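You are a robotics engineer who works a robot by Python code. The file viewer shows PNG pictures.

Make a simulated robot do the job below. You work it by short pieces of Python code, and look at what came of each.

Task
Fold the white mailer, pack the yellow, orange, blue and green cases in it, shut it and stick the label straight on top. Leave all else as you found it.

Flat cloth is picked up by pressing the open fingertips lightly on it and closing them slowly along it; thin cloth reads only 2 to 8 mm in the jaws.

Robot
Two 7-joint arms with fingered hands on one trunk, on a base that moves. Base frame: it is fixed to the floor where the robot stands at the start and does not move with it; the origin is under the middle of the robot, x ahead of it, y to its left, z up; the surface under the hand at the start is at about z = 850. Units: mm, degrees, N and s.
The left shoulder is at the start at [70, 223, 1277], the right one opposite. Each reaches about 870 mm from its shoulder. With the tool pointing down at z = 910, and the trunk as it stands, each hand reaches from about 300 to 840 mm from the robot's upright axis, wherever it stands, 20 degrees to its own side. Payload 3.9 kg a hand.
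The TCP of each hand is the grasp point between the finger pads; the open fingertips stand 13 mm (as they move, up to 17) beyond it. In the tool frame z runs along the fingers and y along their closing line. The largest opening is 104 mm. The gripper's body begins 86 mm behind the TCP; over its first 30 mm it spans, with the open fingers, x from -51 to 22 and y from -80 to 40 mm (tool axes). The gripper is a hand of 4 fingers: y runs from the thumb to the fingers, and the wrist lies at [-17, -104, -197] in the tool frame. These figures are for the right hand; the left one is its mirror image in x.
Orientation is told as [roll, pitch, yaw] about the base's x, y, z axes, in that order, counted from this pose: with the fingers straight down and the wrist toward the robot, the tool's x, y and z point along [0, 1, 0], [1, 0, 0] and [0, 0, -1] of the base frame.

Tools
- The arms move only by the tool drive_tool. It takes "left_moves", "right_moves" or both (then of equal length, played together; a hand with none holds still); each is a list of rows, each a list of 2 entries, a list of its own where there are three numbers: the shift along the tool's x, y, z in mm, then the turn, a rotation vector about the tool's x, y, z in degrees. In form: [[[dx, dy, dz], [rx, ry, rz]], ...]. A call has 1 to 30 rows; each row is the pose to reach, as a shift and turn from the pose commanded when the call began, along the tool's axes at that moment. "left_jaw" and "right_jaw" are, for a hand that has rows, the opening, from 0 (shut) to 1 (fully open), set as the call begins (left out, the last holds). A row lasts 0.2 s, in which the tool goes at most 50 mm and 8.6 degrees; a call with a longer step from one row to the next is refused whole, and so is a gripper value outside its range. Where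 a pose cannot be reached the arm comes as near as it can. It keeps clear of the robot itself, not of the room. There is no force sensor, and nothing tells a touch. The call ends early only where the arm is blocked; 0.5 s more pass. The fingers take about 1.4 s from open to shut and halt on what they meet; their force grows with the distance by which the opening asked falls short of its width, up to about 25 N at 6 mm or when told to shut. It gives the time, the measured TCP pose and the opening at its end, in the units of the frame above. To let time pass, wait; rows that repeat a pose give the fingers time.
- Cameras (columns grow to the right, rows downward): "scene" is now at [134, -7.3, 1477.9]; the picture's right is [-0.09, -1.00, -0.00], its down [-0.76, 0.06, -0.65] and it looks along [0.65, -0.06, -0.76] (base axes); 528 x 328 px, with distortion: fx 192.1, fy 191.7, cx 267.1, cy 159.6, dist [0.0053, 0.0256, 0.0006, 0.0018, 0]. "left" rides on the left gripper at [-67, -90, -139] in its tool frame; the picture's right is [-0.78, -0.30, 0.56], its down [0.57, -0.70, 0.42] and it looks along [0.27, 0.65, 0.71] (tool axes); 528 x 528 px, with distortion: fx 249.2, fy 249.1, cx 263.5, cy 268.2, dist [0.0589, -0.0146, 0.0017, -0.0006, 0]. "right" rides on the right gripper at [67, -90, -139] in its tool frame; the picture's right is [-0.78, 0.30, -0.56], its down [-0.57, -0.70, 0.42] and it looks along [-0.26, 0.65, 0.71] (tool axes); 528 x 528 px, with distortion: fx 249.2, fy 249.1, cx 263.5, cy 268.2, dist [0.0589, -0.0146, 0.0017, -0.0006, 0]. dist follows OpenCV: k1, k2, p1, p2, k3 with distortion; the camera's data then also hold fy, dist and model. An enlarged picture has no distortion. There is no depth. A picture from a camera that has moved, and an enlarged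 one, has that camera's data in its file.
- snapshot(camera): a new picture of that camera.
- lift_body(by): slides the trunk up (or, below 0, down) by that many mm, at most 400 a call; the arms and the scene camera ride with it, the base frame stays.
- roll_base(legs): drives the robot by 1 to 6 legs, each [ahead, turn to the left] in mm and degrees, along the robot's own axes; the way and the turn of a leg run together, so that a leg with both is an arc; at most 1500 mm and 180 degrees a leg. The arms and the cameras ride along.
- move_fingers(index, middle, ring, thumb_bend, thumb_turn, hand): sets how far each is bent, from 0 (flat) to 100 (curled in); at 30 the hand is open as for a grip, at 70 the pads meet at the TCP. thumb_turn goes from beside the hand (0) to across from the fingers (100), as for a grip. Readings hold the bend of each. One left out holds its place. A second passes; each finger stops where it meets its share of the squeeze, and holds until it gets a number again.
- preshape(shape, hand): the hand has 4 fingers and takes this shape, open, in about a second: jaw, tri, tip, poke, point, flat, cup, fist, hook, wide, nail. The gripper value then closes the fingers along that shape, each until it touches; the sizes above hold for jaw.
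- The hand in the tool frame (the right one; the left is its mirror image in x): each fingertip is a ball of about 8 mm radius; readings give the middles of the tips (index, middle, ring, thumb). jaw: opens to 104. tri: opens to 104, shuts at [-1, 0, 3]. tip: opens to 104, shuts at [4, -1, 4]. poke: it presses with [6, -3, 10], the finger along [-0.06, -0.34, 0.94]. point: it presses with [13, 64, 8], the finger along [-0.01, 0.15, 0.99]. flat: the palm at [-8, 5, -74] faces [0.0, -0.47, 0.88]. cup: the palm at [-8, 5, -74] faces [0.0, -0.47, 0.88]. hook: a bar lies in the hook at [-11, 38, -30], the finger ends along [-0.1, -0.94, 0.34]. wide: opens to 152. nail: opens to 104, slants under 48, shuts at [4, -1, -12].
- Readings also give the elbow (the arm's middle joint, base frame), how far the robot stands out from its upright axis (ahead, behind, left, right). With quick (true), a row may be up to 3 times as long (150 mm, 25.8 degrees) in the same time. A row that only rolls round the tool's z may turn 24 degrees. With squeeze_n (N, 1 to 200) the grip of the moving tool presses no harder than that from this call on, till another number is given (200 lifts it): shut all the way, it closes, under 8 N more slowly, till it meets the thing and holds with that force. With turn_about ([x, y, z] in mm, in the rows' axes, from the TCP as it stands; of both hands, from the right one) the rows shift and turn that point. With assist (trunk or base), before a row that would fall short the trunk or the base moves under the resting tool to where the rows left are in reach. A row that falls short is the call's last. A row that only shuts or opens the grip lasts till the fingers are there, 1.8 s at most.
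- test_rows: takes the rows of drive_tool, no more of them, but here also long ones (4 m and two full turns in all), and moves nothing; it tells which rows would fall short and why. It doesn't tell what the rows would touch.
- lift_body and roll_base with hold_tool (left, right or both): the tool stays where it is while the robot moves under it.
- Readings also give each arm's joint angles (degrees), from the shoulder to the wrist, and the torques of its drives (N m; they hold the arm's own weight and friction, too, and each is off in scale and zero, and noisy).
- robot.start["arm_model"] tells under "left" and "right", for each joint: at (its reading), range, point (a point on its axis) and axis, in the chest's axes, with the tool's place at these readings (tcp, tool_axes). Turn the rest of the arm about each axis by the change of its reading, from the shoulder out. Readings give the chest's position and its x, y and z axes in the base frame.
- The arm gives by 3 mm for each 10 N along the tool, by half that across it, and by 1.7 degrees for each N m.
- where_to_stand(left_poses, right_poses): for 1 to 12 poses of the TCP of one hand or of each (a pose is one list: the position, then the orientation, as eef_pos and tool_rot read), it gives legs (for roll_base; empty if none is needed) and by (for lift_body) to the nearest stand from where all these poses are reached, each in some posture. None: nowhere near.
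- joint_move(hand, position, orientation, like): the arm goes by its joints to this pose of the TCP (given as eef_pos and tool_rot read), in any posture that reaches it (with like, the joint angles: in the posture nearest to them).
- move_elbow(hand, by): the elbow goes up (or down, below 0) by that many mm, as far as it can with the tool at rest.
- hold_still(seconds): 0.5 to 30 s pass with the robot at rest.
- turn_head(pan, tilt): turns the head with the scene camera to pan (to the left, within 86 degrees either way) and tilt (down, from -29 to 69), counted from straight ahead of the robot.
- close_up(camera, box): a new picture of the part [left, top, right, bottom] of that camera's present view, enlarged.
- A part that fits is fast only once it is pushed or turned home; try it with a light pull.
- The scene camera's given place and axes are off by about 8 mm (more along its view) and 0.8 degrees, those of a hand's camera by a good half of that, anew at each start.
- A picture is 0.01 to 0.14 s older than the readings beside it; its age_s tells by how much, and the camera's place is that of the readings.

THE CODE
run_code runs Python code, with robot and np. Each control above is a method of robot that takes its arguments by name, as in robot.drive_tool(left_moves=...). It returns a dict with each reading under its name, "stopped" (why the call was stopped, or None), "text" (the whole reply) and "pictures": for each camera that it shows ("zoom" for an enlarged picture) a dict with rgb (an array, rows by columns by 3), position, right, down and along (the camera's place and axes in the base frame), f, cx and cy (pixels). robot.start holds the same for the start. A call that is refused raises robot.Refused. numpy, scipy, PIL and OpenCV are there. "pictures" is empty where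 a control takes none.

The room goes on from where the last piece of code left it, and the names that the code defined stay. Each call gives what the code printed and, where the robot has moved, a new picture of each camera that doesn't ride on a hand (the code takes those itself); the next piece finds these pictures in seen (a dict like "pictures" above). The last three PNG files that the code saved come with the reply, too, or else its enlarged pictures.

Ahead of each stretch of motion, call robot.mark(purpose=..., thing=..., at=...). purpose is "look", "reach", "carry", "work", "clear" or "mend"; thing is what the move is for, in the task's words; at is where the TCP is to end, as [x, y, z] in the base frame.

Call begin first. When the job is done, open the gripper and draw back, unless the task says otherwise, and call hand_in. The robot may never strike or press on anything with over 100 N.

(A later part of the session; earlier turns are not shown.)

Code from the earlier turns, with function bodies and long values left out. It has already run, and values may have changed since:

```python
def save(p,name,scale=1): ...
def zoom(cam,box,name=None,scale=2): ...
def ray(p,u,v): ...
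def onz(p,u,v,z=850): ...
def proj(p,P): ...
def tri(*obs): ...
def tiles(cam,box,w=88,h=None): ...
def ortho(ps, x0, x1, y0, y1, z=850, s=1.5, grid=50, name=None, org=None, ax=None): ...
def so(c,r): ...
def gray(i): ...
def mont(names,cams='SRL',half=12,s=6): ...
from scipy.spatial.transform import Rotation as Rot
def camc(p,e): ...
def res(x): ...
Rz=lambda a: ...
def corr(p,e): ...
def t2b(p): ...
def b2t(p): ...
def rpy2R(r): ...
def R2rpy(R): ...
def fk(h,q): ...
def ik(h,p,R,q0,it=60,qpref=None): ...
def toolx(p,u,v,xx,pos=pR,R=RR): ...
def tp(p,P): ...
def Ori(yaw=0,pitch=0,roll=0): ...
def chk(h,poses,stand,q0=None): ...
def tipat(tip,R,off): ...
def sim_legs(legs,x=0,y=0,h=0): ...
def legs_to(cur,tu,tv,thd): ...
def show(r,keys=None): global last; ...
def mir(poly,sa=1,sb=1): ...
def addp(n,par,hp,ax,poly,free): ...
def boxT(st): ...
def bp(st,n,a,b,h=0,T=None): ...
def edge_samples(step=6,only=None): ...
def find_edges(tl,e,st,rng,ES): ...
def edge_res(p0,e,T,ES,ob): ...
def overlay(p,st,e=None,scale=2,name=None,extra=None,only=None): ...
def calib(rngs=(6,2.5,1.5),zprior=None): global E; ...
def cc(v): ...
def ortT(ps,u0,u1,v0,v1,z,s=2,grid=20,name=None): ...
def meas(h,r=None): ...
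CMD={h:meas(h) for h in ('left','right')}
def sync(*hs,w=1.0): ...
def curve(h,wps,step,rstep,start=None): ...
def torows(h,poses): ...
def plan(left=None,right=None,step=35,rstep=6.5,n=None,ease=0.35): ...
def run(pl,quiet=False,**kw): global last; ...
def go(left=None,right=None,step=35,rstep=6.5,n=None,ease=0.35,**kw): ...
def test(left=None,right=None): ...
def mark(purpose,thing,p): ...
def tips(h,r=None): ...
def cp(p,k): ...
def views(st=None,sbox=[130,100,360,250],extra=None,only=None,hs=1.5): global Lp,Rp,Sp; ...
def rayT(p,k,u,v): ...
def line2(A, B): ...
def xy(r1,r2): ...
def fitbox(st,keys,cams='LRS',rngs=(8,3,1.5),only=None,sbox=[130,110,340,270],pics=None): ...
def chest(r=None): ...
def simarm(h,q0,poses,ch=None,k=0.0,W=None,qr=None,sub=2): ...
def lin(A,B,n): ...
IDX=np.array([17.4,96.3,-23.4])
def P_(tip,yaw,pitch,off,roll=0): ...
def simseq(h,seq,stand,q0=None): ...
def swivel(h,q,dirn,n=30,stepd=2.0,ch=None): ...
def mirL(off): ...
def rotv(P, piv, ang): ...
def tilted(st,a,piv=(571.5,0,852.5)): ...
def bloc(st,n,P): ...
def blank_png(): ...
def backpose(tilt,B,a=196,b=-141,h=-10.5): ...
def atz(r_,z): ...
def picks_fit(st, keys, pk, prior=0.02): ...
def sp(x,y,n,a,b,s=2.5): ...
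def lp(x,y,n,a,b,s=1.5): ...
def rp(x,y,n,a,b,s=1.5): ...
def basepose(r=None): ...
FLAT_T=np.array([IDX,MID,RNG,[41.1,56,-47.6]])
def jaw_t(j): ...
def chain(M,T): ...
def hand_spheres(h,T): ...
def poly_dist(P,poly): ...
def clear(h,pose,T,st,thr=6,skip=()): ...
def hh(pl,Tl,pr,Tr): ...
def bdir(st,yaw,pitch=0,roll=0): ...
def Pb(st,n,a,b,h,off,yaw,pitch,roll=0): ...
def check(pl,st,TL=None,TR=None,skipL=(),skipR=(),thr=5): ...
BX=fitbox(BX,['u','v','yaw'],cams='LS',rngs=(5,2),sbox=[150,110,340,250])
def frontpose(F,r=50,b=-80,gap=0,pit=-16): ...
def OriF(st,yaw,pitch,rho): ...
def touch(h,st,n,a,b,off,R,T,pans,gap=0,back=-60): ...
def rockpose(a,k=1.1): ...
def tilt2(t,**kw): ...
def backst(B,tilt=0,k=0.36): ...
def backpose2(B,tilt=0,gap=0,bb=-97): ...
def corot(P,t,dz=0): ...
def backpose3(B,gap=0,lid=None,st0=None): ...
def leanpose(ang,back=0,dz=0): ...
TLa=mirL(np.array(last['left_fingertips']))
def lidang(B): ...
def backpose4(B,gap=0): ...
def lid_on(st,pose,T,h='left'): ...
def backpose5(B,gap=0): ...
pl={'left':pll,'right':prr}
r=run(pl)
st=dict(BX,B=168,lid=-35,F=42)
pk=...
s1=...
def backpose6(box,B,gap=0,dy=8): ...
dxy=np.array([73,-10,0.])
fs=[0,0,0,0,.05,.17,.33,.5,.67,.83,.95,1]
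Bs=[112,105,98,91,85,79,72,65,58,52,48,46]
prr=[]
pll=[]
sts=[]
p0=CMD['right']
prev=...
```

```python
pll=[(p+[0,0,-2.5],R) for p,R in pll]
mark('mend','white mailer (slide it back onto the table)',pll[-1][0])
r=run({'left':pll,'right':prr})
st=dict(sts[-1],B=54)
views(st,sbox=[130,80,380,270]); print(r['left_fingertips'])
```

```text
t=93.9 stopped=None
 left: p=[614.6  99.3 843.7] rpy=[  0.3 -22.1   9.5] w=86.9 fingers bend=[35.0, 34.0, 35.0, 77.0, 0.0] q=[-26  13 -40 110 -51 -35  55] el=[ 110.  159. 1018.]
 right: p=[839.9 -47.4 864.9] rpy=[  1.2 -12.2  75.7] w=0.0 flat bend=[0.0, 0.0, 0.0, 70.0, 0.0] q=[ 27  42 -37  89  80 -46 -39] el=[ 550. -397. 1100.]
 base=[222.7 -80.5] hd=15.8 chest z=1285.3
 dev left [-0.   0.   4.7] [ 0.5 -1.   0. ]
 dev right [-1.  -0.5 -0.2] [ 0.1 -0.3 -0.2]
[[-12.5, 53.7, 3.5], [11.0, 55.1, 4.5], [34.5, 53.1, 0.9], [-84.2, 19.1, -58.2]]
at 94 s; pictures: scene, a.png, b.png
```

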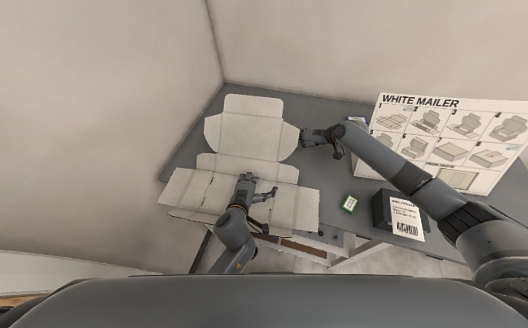

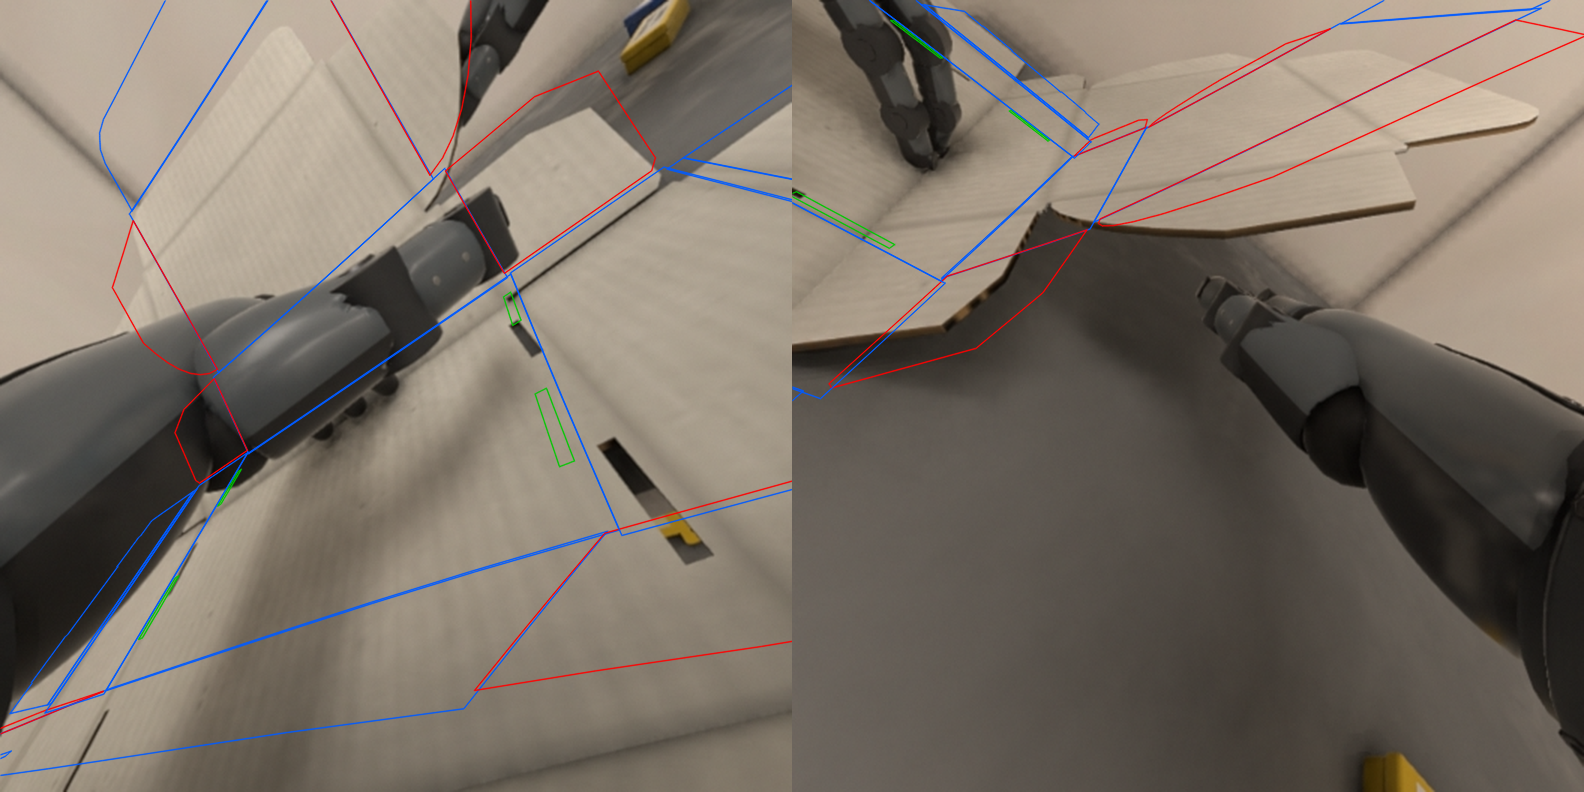

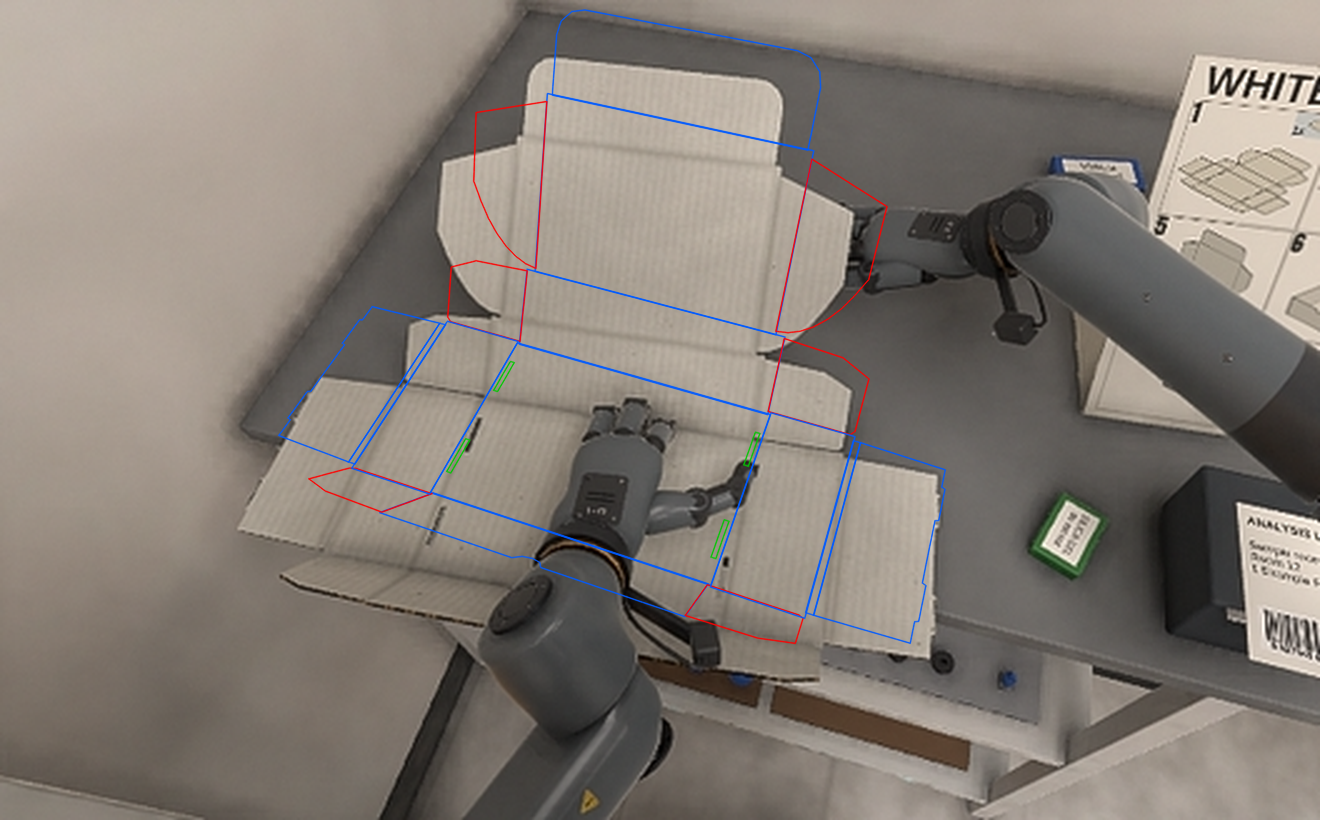

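```python
pk=[sp(239,529,'iL',-75,277),sp(929,657,'iR',-75,-277),sp(938,476,'iR',75,-277),sp(321,378,'iL',75,277),sp(474,434,'base',42.5,118),sp(435,525,'base',-42.5,118),lp(654,500,'base',-42.5,-118),lp(526,338,'base',33,-118)]
s1=picks_fit(dict(BX,u=590,v=150,yaw=4,B=40,lid=0,F=50),['u','v','yaw','pitch','roll','z'],pk)
s1=picks_fit(s1,['B','lid','F'],[lp(590,108,'eBR',137,-197.4),rp(945,324,'eBR',137,-197.4),sp(280,575,'eFL',-137,197),sp(819,679,'eFR',-137,-197),sp(853,213,'dR',282,-178),sp(443,162,'dL',282,178),rp(1415,204,'dR',282,-178)])
s1=fitbox(s1,['u','v','yaw','pitch','roll','z','B','lid','F'],sbox=[130,80,340,270])
views(s1,sbox=[130,80,380,270])
print(tips('left').round(1)); print(bloc(s1,'B',tips('left')).round(1)); print(bloc(s1,'base',tips('left')).round(1))
```

```text
{'u': 586.6, 'v': 138.0, 'yaw': 4.9, 'pitch': -0.2, 'roll': -0.6, 'z': 856.3} [0.7 2.  0.9 1.3 0.8 1.1 4.6 1.1]
{'B': 36.3, 'lid': 9.5, 'F': 52.4} [2.  2.3 0.6 1.1 1.1 0.8 1.5]
{'u': 586.7, 'v': 137.5, 'yaw': 5.2, 'pitch': 0.1, 'roll': 0.0, 'z': 854.6, 'B': 42.5, 'lid': -0.1, 'F': 52.3} [93, 40, 310] 0.15
[[667.1  95.5 860.6]
 [664.8 118.9 860.3]
 [657.7 141.5 863. ]
 [624.6  15.3 904.4]]
[[  81.1  -48.5    7.5]
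 [  80.8  -25.3    7.4]
 [  79.    -2.4   12.7]
 [  74.1 -123.4   72.5]]
[[  75.2  -48.5    6.1]
 [  75.1  -25.3    5.8]
 [  70.1   -2.4    8.4]
 [  26.2 -123.4   49.3]]
at 94 s; pictures: a.png, b.png
```

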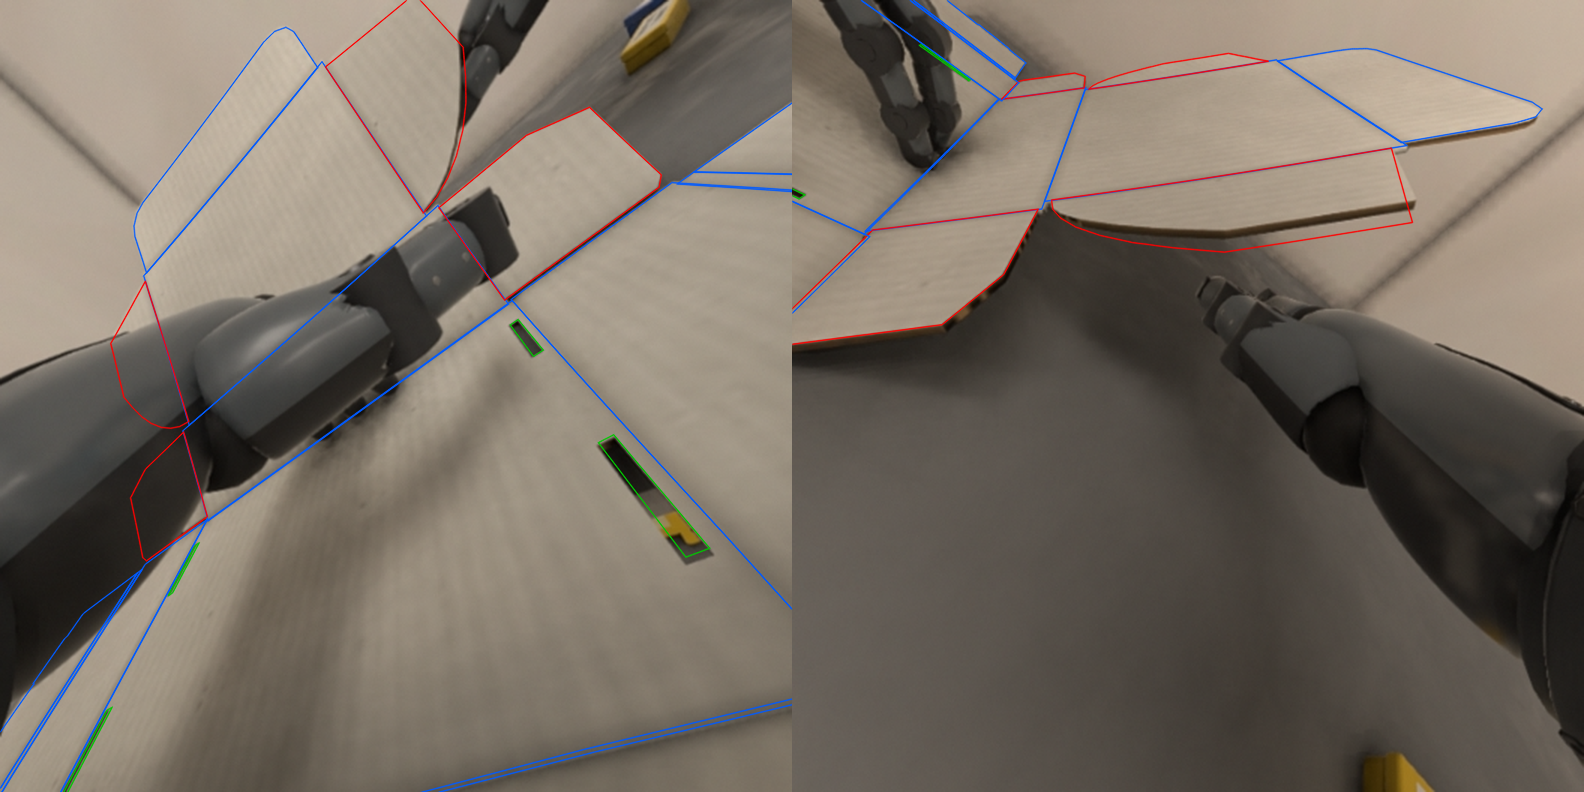

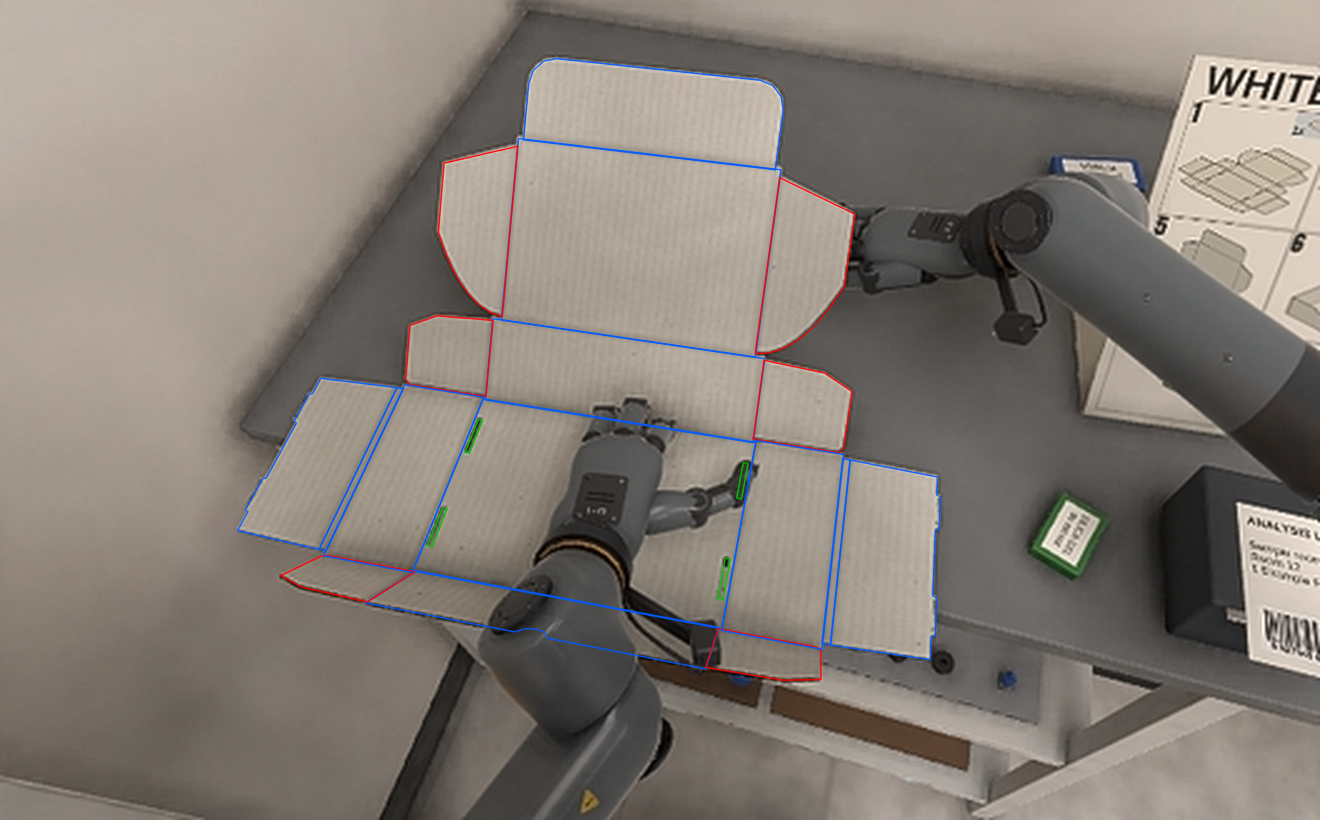

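```python
BX.update(u=s1['u'],v=s1['v'],yaw=s1['yaw'],F=52)
TLa=mirL(np.array(last['left_fingertips'])); ML=np.array(last['left_fingertips'])[1]
tgt=dict(BX,u=637.,v=132.,yaw=2.2)
p_now,R_now=meas('left'); tip0=p_now+R_now@ML
w1=(tipat(tip0+[1,0,1.5],Ori(9.5,-21.5),ML),Ori(9.5,-21.5))
R2=Ori(6.5,-21.5); w2=(tipat(bp(tgt,'base',75.3,-25.3,7.8),R2,ML),R2)
w3=Pb(tgt,'base',55,-25,20,ML,3,-21)
w4=Pb(tgt,'base',-18,-25,22,ML,3,-21)
w5=Pb(tgt,'base',-25,-25,14,ML,3,-21)
w6=Pb(tgt,'base',-25,-25,1.2,ML,3,-20.5)
pA=[w1]+lin(w1,w2,4)
for p in pA+[w3,w4,w5,w6]: print(p[0].round(1),R2rpy(p[1]).round(1),clear('left',p,TLa,dict(tgt,B=48),3,('base',)))
simseq('left',[('w2',w2),('w4',w4),('w6',w6)],None)
mark('mend','white mailer (slide it back onto the table)',w2[0])
r=run({'left':pA})
views(dict(tgt,B=48),sbox=[130,80,380,270])
```

```text
[615.4  99.3 845.8] [ -0.  -21.5   9.5] {'table': 'mid3:1'}
[627.3  97.6 846. ] [ -0.  -21.5   8.8] {'table': 'mid3:1'}
[639.2  95.9 846.1] [ -0.  -21.5   8. ] {'table': 'mid3:1'}
[651.   94.1 846.3] [  0.  -21.5   7.3] {'table': 'mid3:1'}
[662.9  92.4 846.5] [  0.  -21.5   6.5] {'B': 'mid3:0', 'table': 'mid3:1'}
[641.8  93.1 859.3] [  0.  -21.    5.2] {}
[567.9  90.2 861.3] [  0.  -21.    5.2] {}
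[560.8  90.  853.2] [  0.  -21.    5.2] {'F': 'th1:2'}
[560.7  89.9 840.7] [ -0.  -20.5   5.2] {'F': 'th1:-9', 'table': 'mid3:-5'}
  w2       q=[-16  12 -41 106 -41 -38  49] el=[ 159.  172. 1004.] e=0
  w4       q=[-33  19 -43 120 -48 -34  51] el=[  67.  173. 1043.] e=0
  w6       q=[-35  18 -42 116 -51 -31  53] el=[  63.  165. 1045.] e=0
t=95.5 stopped=None
 left: p=[663.7  92.3 845.2] rpy=[  0.1 -21.6   6.3] w=86.8 fingers bend=[36.0, 36.0, 35.0, 77.0, 0.0] q=[-16  12 -41 106 -42 -38  49] el=[ 160.  172. 1003.]
 right: p=[840.8 -47.6 864. ] rpy=[  1.2 -12.1  75.5] w=0.0 flat bend=[0.0, 0.0, 0.0, 70.0, 0.0] q=[ 27  42 -37  89  80 -46 -39] el=[ 550. -397. 1100.]
 base=[222.7 -80.5] hd=15.8 chest z=1285.5
 dev left [ 0.8 -0.1 -1.3] [ 0.1 -0.1 -0.2]
at 95 s; pictures: scene, a.png, b.png
```

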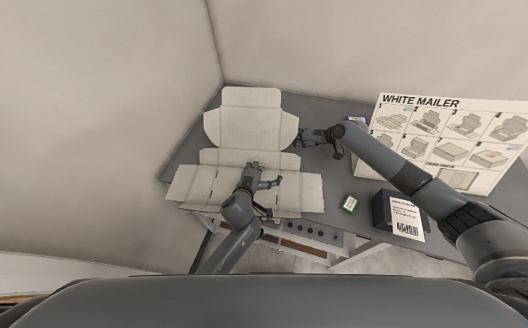

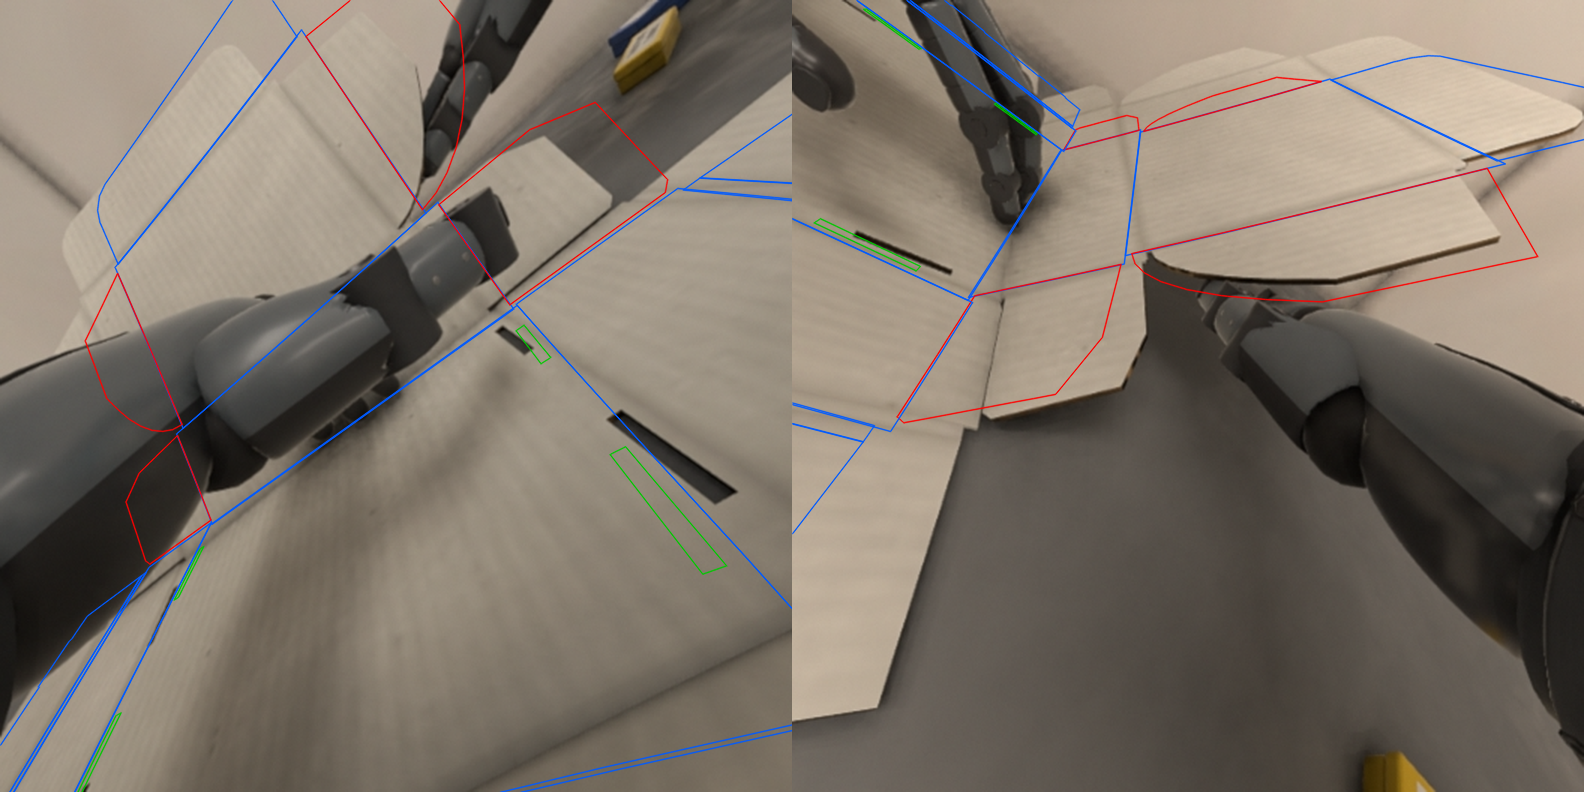

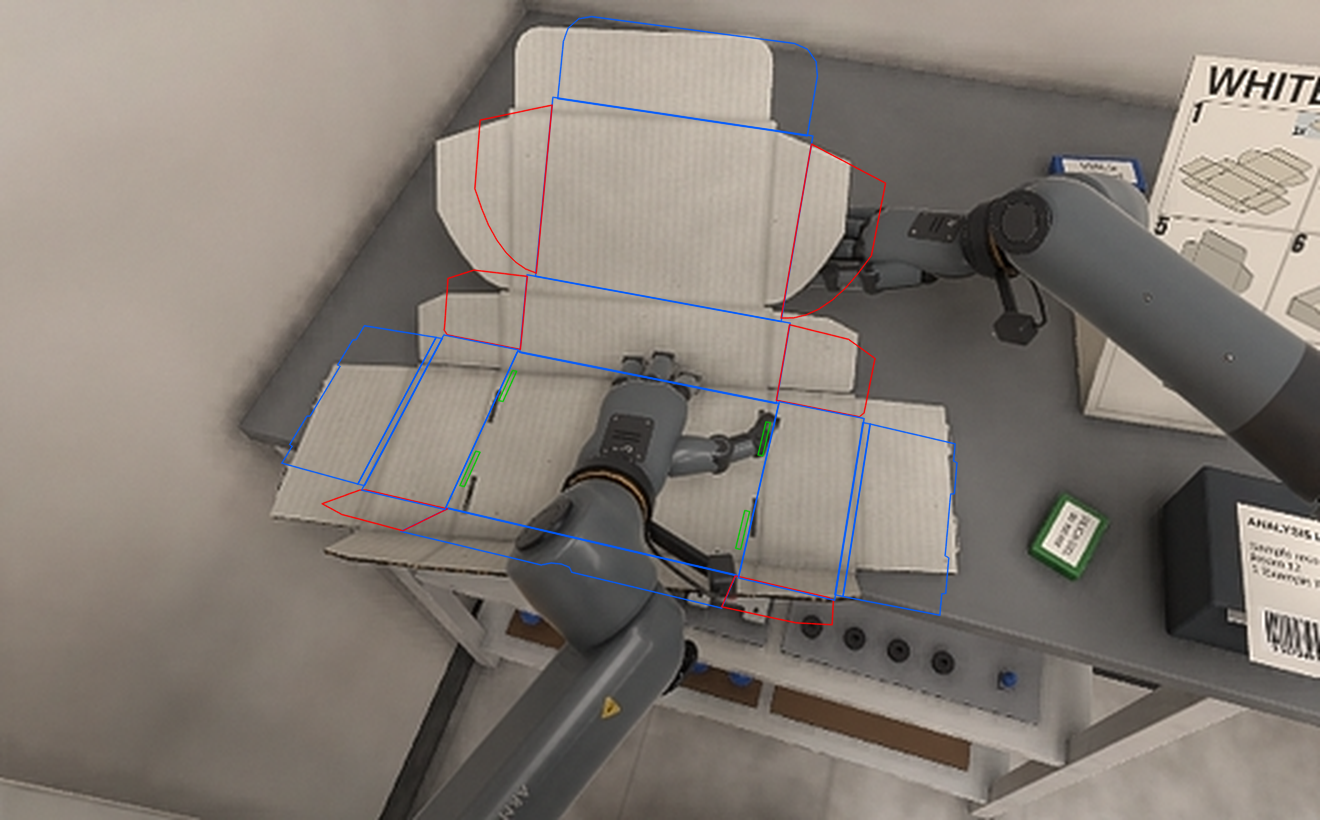

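```python
pk=[sp(272,516,'iL',-75,277),sp(956,572,'iR',-75,-277),sp(944,406,'iR',75,-277),sp(335,365,'iL',75,277),sp(495,405,'base',42.5,118),sp(470,495,'base',-42.5,118),lp(672,457,'base',-42.5,-118),rp(878,707,'iR',75,-277)]
s1=picks_fit(dict(BX,u=633,v=118,yaw=11,B=45,lid=0,F=52),['u','v','yaw'],pk)
s1=fitbox(s1,['u','v','yaw','pitch','roll','z','B','lid','F','dR'],sbox=[130,80,340,270])
views(s1,sbox=[130,80,380,270])
print(bloc(s1,'base',tips('left')).round(1))
```

```text
{'u': 631.3, 'v': 129.0, 'yaw': 10.7} [1.2 1.3 0.8 0.7 1.6 0.2 3.4 1. ]
{'u': 630.5, 'v': 129.1, 'yaw': 10.6, 'pitch': -0.2, 'roll': 0.0, 'z': 854.9, 'B': 47.0, 'lid': -0.6, 'F': 53.0, 'dR': 0.5} [96, 97, 326] 0.22
[[  73.3  -57.5    5.6]
 [  75.1  -34.7    5.4]
 [  77.   -11.5    8.7]
 [  15.8 -124.4   50.7]]
at 95 s; pictures: a.png, b.png
```

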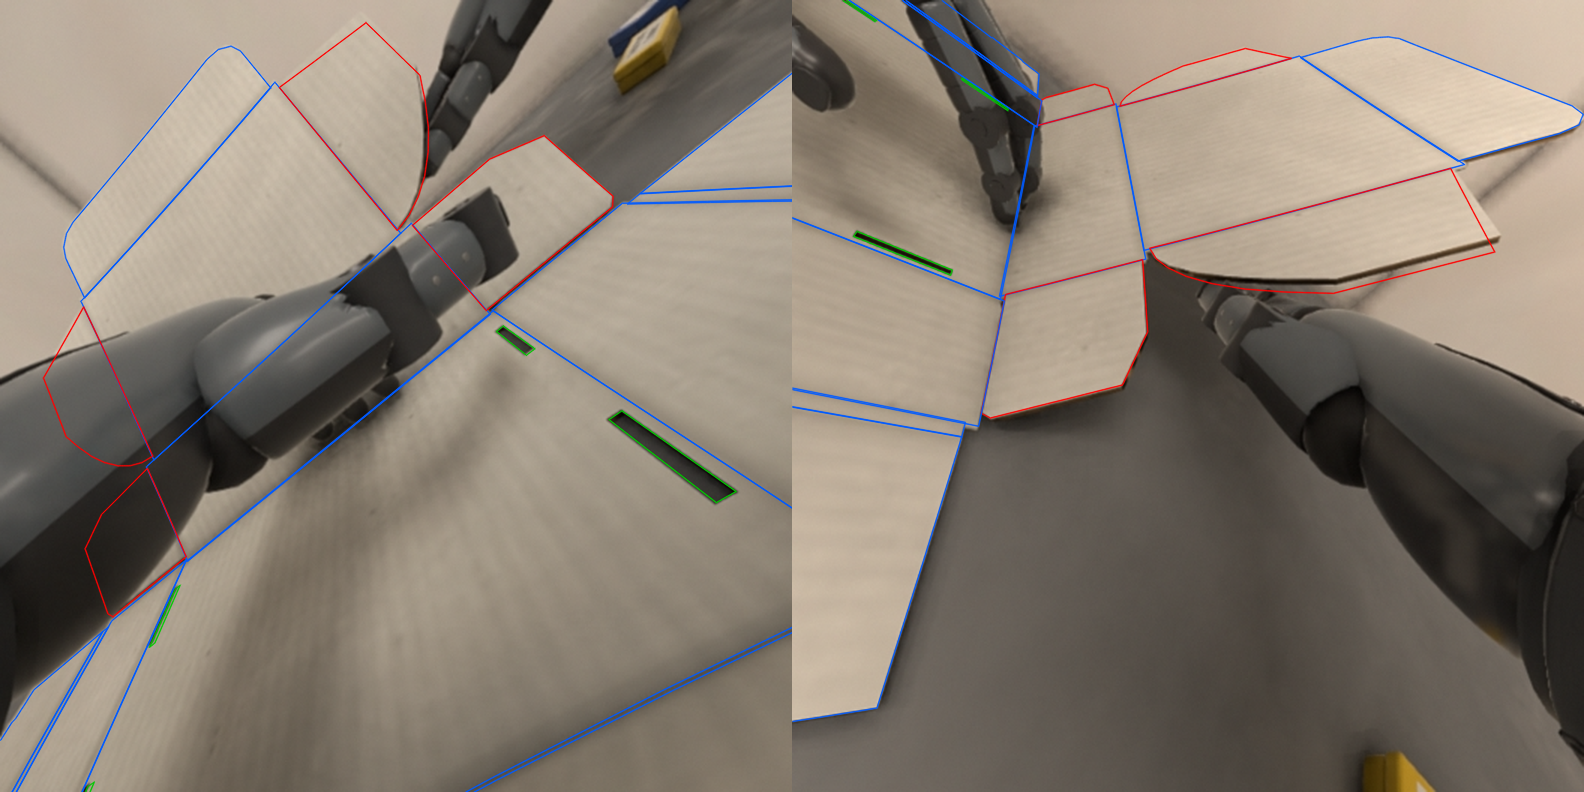

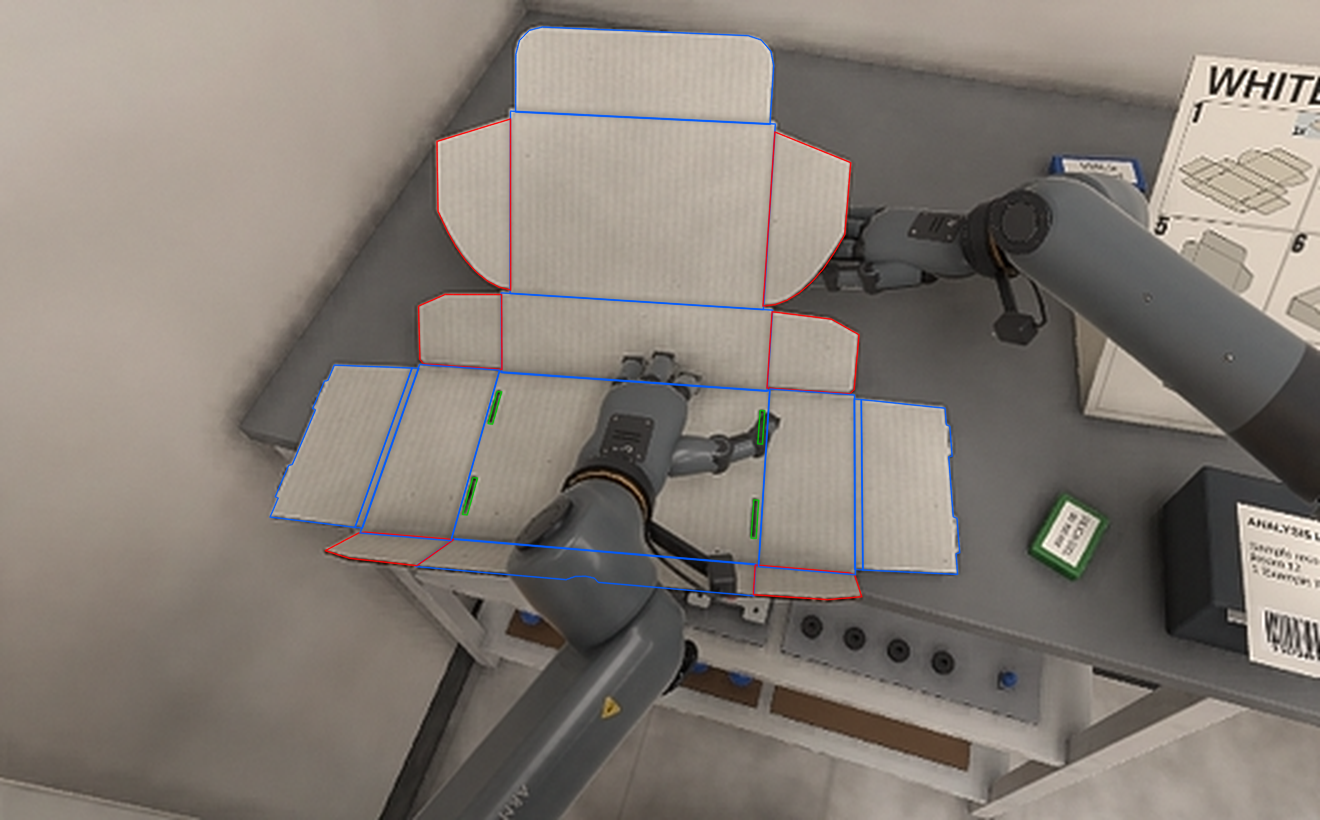

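```python
BX.update(u=s1['u'],v=s1['v'],yaw=s1['yaw'],F=53)
TLa=mirL(np.array(last['left_fingertips'])); ML=np.array(last['left_fingertips'])[1]
for a in (-25,-32,-40):
    for pit in (-15,-19,-23):
        p=Pb(BX,'base',a,-28,6,ML,0,pit)
        print(a,pit,clear('left',p,TLa,dict(BX,B=47),10,('base',)),[(B,)+lid_on(dict(BX,B=B),p,TLa) for B in (165,175)],(p[0]+TLa*[-1,1,1]@p[1].T)[:3,2].round(1))
Bs=[50,57,64,71,77,82,87,92,97,102,107,112,117]
prr=[backpose6(BX,B,0,dy=0)[0] for B in Bs]
print(CMD['right'][0].round(),R2rpy(CMD['right'][1]).round())
for p,B in zip(prr,Bs): print(B,p[0].round(),R2rpy(p[1]).round(),backpose6(BX,B,0,0)[1],clear('right',p,FLAT_T,None,10))
```

```text
-25 -15 {'F': 'th1:4', 'table': 'mid3:-0'} [(165, np.float64(-38.0), 'lid:mid1'), (175, np.float64(-56.0), 'lid:mid1')] [860.8 860.7 863.9]
-25 -19 {'F': 'th1:-3', 'table': 'mid3:-0'} [(165, np.float64(-34.0), 'lid:mid1'), (175, np.float64(-53.0), 'lid:mid1')] [860.8 860.7 863.9]
-25 -23 {'F': 'th1:-10', 'table': 'mid3:-0'} [(165, np.float64(-31.0), 'lid:mid1'), (175, np.float64(-51.0), 'lid:mid1')] [860.8 860.7 863.9]
-32 -15 {'F': 'th1:3', 'table': 'mid3:-0'} [(165, np.float64(-32.0), 'lid:mid1'), (175, np.float64(-51.0), 'lid:mid1')] [860.8 860.7 863.9]
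-32 -19 {'F': 'th1:-4', 'table': 'mid3:-0'} [(165, np.float64(-29.0), 'lid:mid1'), (175, np.float64(-48.0), 'lid:mid1')] [860.8 860.7 863.9]
-32 -23 {'F': 'th1:-9', 'table': 'mid3:-0'} [(165, np.float64(-27.0), 'lid:mid1'), (175, np.float64(-46.0), 'lid:mid1')] [860.8 860.7 863.9]
-40 -15 {'F': 'th1:2', 'table': 'mid3:-0'} [(165, np.float64(-27.0), 'lid:mid1'), (175, np.float64(-46.0), 'lid:mid1')] [860.8 860.7 863.9]
-40 -19 {'F': 'th1:-5', 'table': 'mid3:-0'} [(165, np.float64(-25.0), 'lid:mid1'), (175, np.float64(-43.0), 'lid:mid1')] [860.8 860.7 863.9]
-40 -23 {'F': 'th1:-10', 'table': 'mid3:-0'} [(165, np.float64(-23.0), 'lid:mid1'), (175, np.float64(-41.0), 'lid:mid1')] [860.8 860.7 863.9]
[841. -47. 865.] [  1. -12.  76.]
50 [865.  -9. 868.] [  2. -12.  82.] dR:th1 {'sheet': 'wrist:19'}
57 [855. -10. 884.] [  4. -12.  84.] dR:th1 {}
64 [842. -12. 899.] [  6. -12.  86.] dR:th1 {}
71 [826. -14. 911.] [  8. -12.  87.] dR:th1 {}
77 [809. -16. 920.] [ 10. -11.  88.] dR:th1 {}
82 [788. -18. 926.] [ 16. -10.  87.] dR:th1 {}
87 [765. -20. 932.] [21. -8. 87.] dR:th1 {}
92 [743. -22. 935.] [27. -6. 86.] dR:th2 {}
97 [723. -24. 937.] [32. -4. 86.] lid:th3 {}
102 [704. -25. 937.] [36. -2. 86.] lid:th3 {}
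107 [685. -26. 936.] [40. -0. 85.] lid:th3 {}
112 [672. -26. 936.] [44.  2. 84.] lid:idx3 {}
117 [660. -27. 935.] [48.  4. 83.] lid:idx3 {}
at 95 s; pictures: none, as the robot has not moved
```

```python
w3=Pb(BX,'base',58,-33,19,ML,-2,-20)
w4=Pb(BX,'base',-30,-28,20,ML,0,-15)
w5=Pb(BX,'base',-42,-28,11,ML,0,-15)
hD=Pb(BX,'base',-42,-28,0.0,ML,0,-14.2)
pl=plan([w3,w4,w5,hD],[backpose6(BX,44,4,0)[0]],step=28)
check(pl,dict(BX,B=47),TLa,FLAT_T,skipL=('base',),thr=1)
mark('reach','white mailer (hold the base)',hD[0])
r=run(pl)
sA=fitbox(dict(BX,B=47),['u','v','yaw','B','F'],cams='SR',sbox=[130,80,340,270])
```

```text
0 L {} R {'dR': 'th3:-4'} idx2-th3:125
1 L {} R {'dR': 'th2:-3'} idx2-th3:142
2 L {} R {'dR': 'th2:-3'} idx2-th2:167
3 L {} R {'dR': 'th2:-1'} idx2-th2:193
4 L {} R {'dR': 'th1:1'} idx2-th2:216
5 L {'F': 'th1:-3', 'table': 'mid3:-6'} R {} idx2-th2:225
left q [-35.  16. -47. 119. -50. -44.  52.] el [  66.  153. 1043.] max v 165 err 0
right q [ 37.  33. -38.  71.  85. -50. -52.] el [ 581. -334. 1104.] max v -334 err 0
t=97.1 stopped=None
 left: p=[546.8  72.7 850.1] rpy=[  0.  -15.3  10.6] w=86.8 fingers bend=[36.0, 34.0, 35.0, 78.0, 0.0] q=[-35  16 -47 119 -51 -43  53] el=[  65.  154. 1041.]
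 right: p=[872.3  -8.1 850.9] rpy=[  1.1 -12.1  80.9] w=0.0 flat bend=[0.0, 0.0, 0.0, 70.0, 0.0] q=[ 37  33 -38  70  86 -50 -52] el=[ 579. -337. 1106.]
 base=[222.7 -80.5] hd=15.8 chest z=1284.9
 dev left [ 1.2 -0.4  4.4] [ 0.2 -1.1 -0. ]
 dev right [-1.4 -0.7 -0.6] [0.1 0.1 0.1]
{'u': 630.3, 'v': 129.1, 'yaw': 10.6, 'B': 47.1, 'F': 52.7} [333, 43] 0.21
at 97 s; pictures: scene, 529_zoom.png, 530_zoom.png, 531_zoom.png
```

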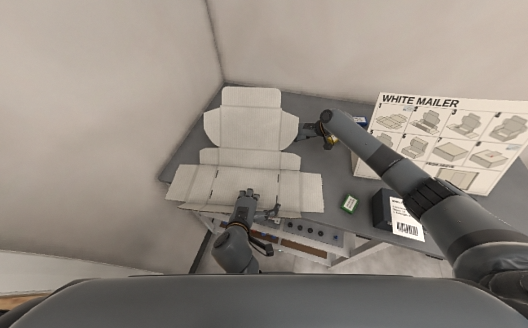

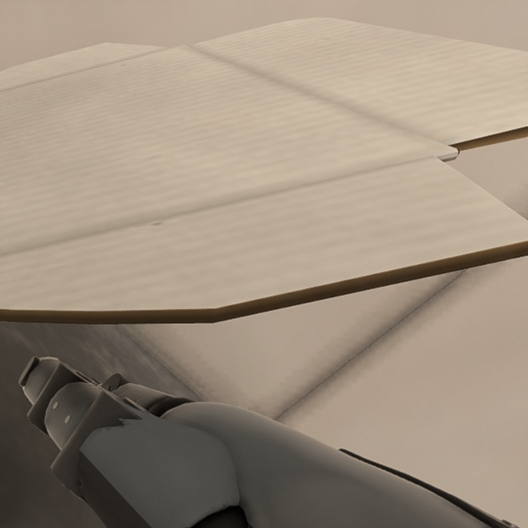

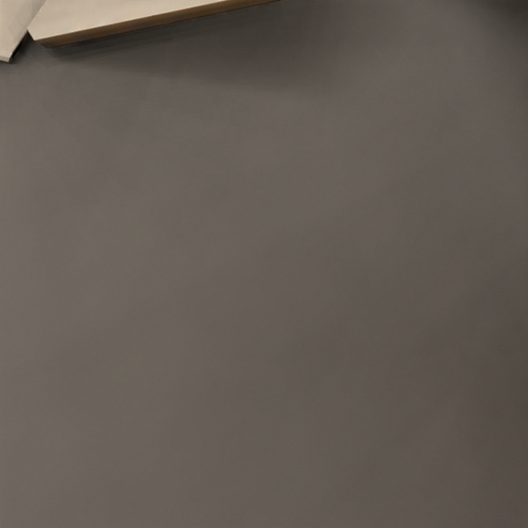

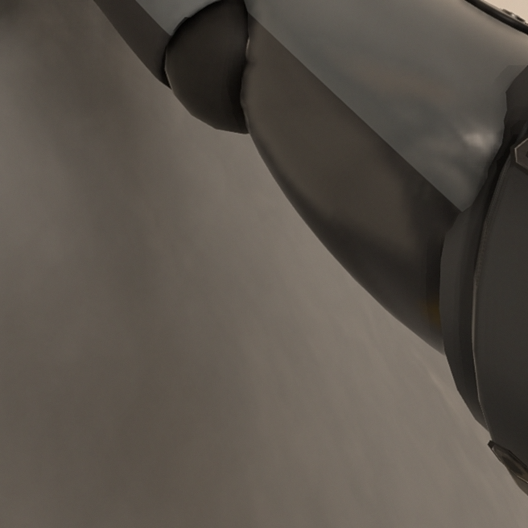

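```python
Bs=[52,60,68,76,82,87,92,97,102,107,112,117]
prr=[backpose6(BX,B,0,dy=-1)[0] for B in Bs]+[backpose5(B)[0] for B in (123,129,135,141)]
prev=CMD['right']
for p in prr: print(round(np.linalg.norm(p[0]-prev[0])),round(np.degrees(Rot.from_matrix(p[1]@prev[1].T).magnitude()),1),end=' | '); prev=p
mark('work','white mailer (back wall)',prr[-1][0])
r=run({'right':prr})
st=dict(BX,B=130,lid=3,F=52)
views(st,sbox=[130,90,380,280])
```

```text
24 2.3 | 22 3.0 | 23 3.0 | 24 3.0 | 26 7.0 | 23 5.8 | 23 5.8 | 21 5.3 | 19 4.6 | 19 4.6 | 14 4.6 | 12 4.6 | 18 2.1 | 7 2.1 | 7 2.1 | 7 1.2 | t=100.8 stopped=None
 left: p=[546.8  72.7 849.9] rpy=[ -0.  -15.5  10.6] w=86.8 fingers bend=[36.0, 34.0, 35.0, 78.0, 0.0] q=[-35  16 -47 119 -52 -43  53] el=[  65.  154. 1044.]
 right: p=[629.  -36.4 923.6] rpy=[50.1  7.6 78.3] w=0.0 flat bend=[2.0, 0.0, 0.0, 70.0, 0.0] q=[ 26  48 -41 103 105 -72  -6] el=[ 544. -418. 1112.]
 base=[222.8 -80.5] hd=15.8 chest z=1286.2
 dev right [-1.1  0.1 -0.6] [ 0.4 -0.3 -0.4]
at 101 s; pictures: scene, a.png, b.png
```

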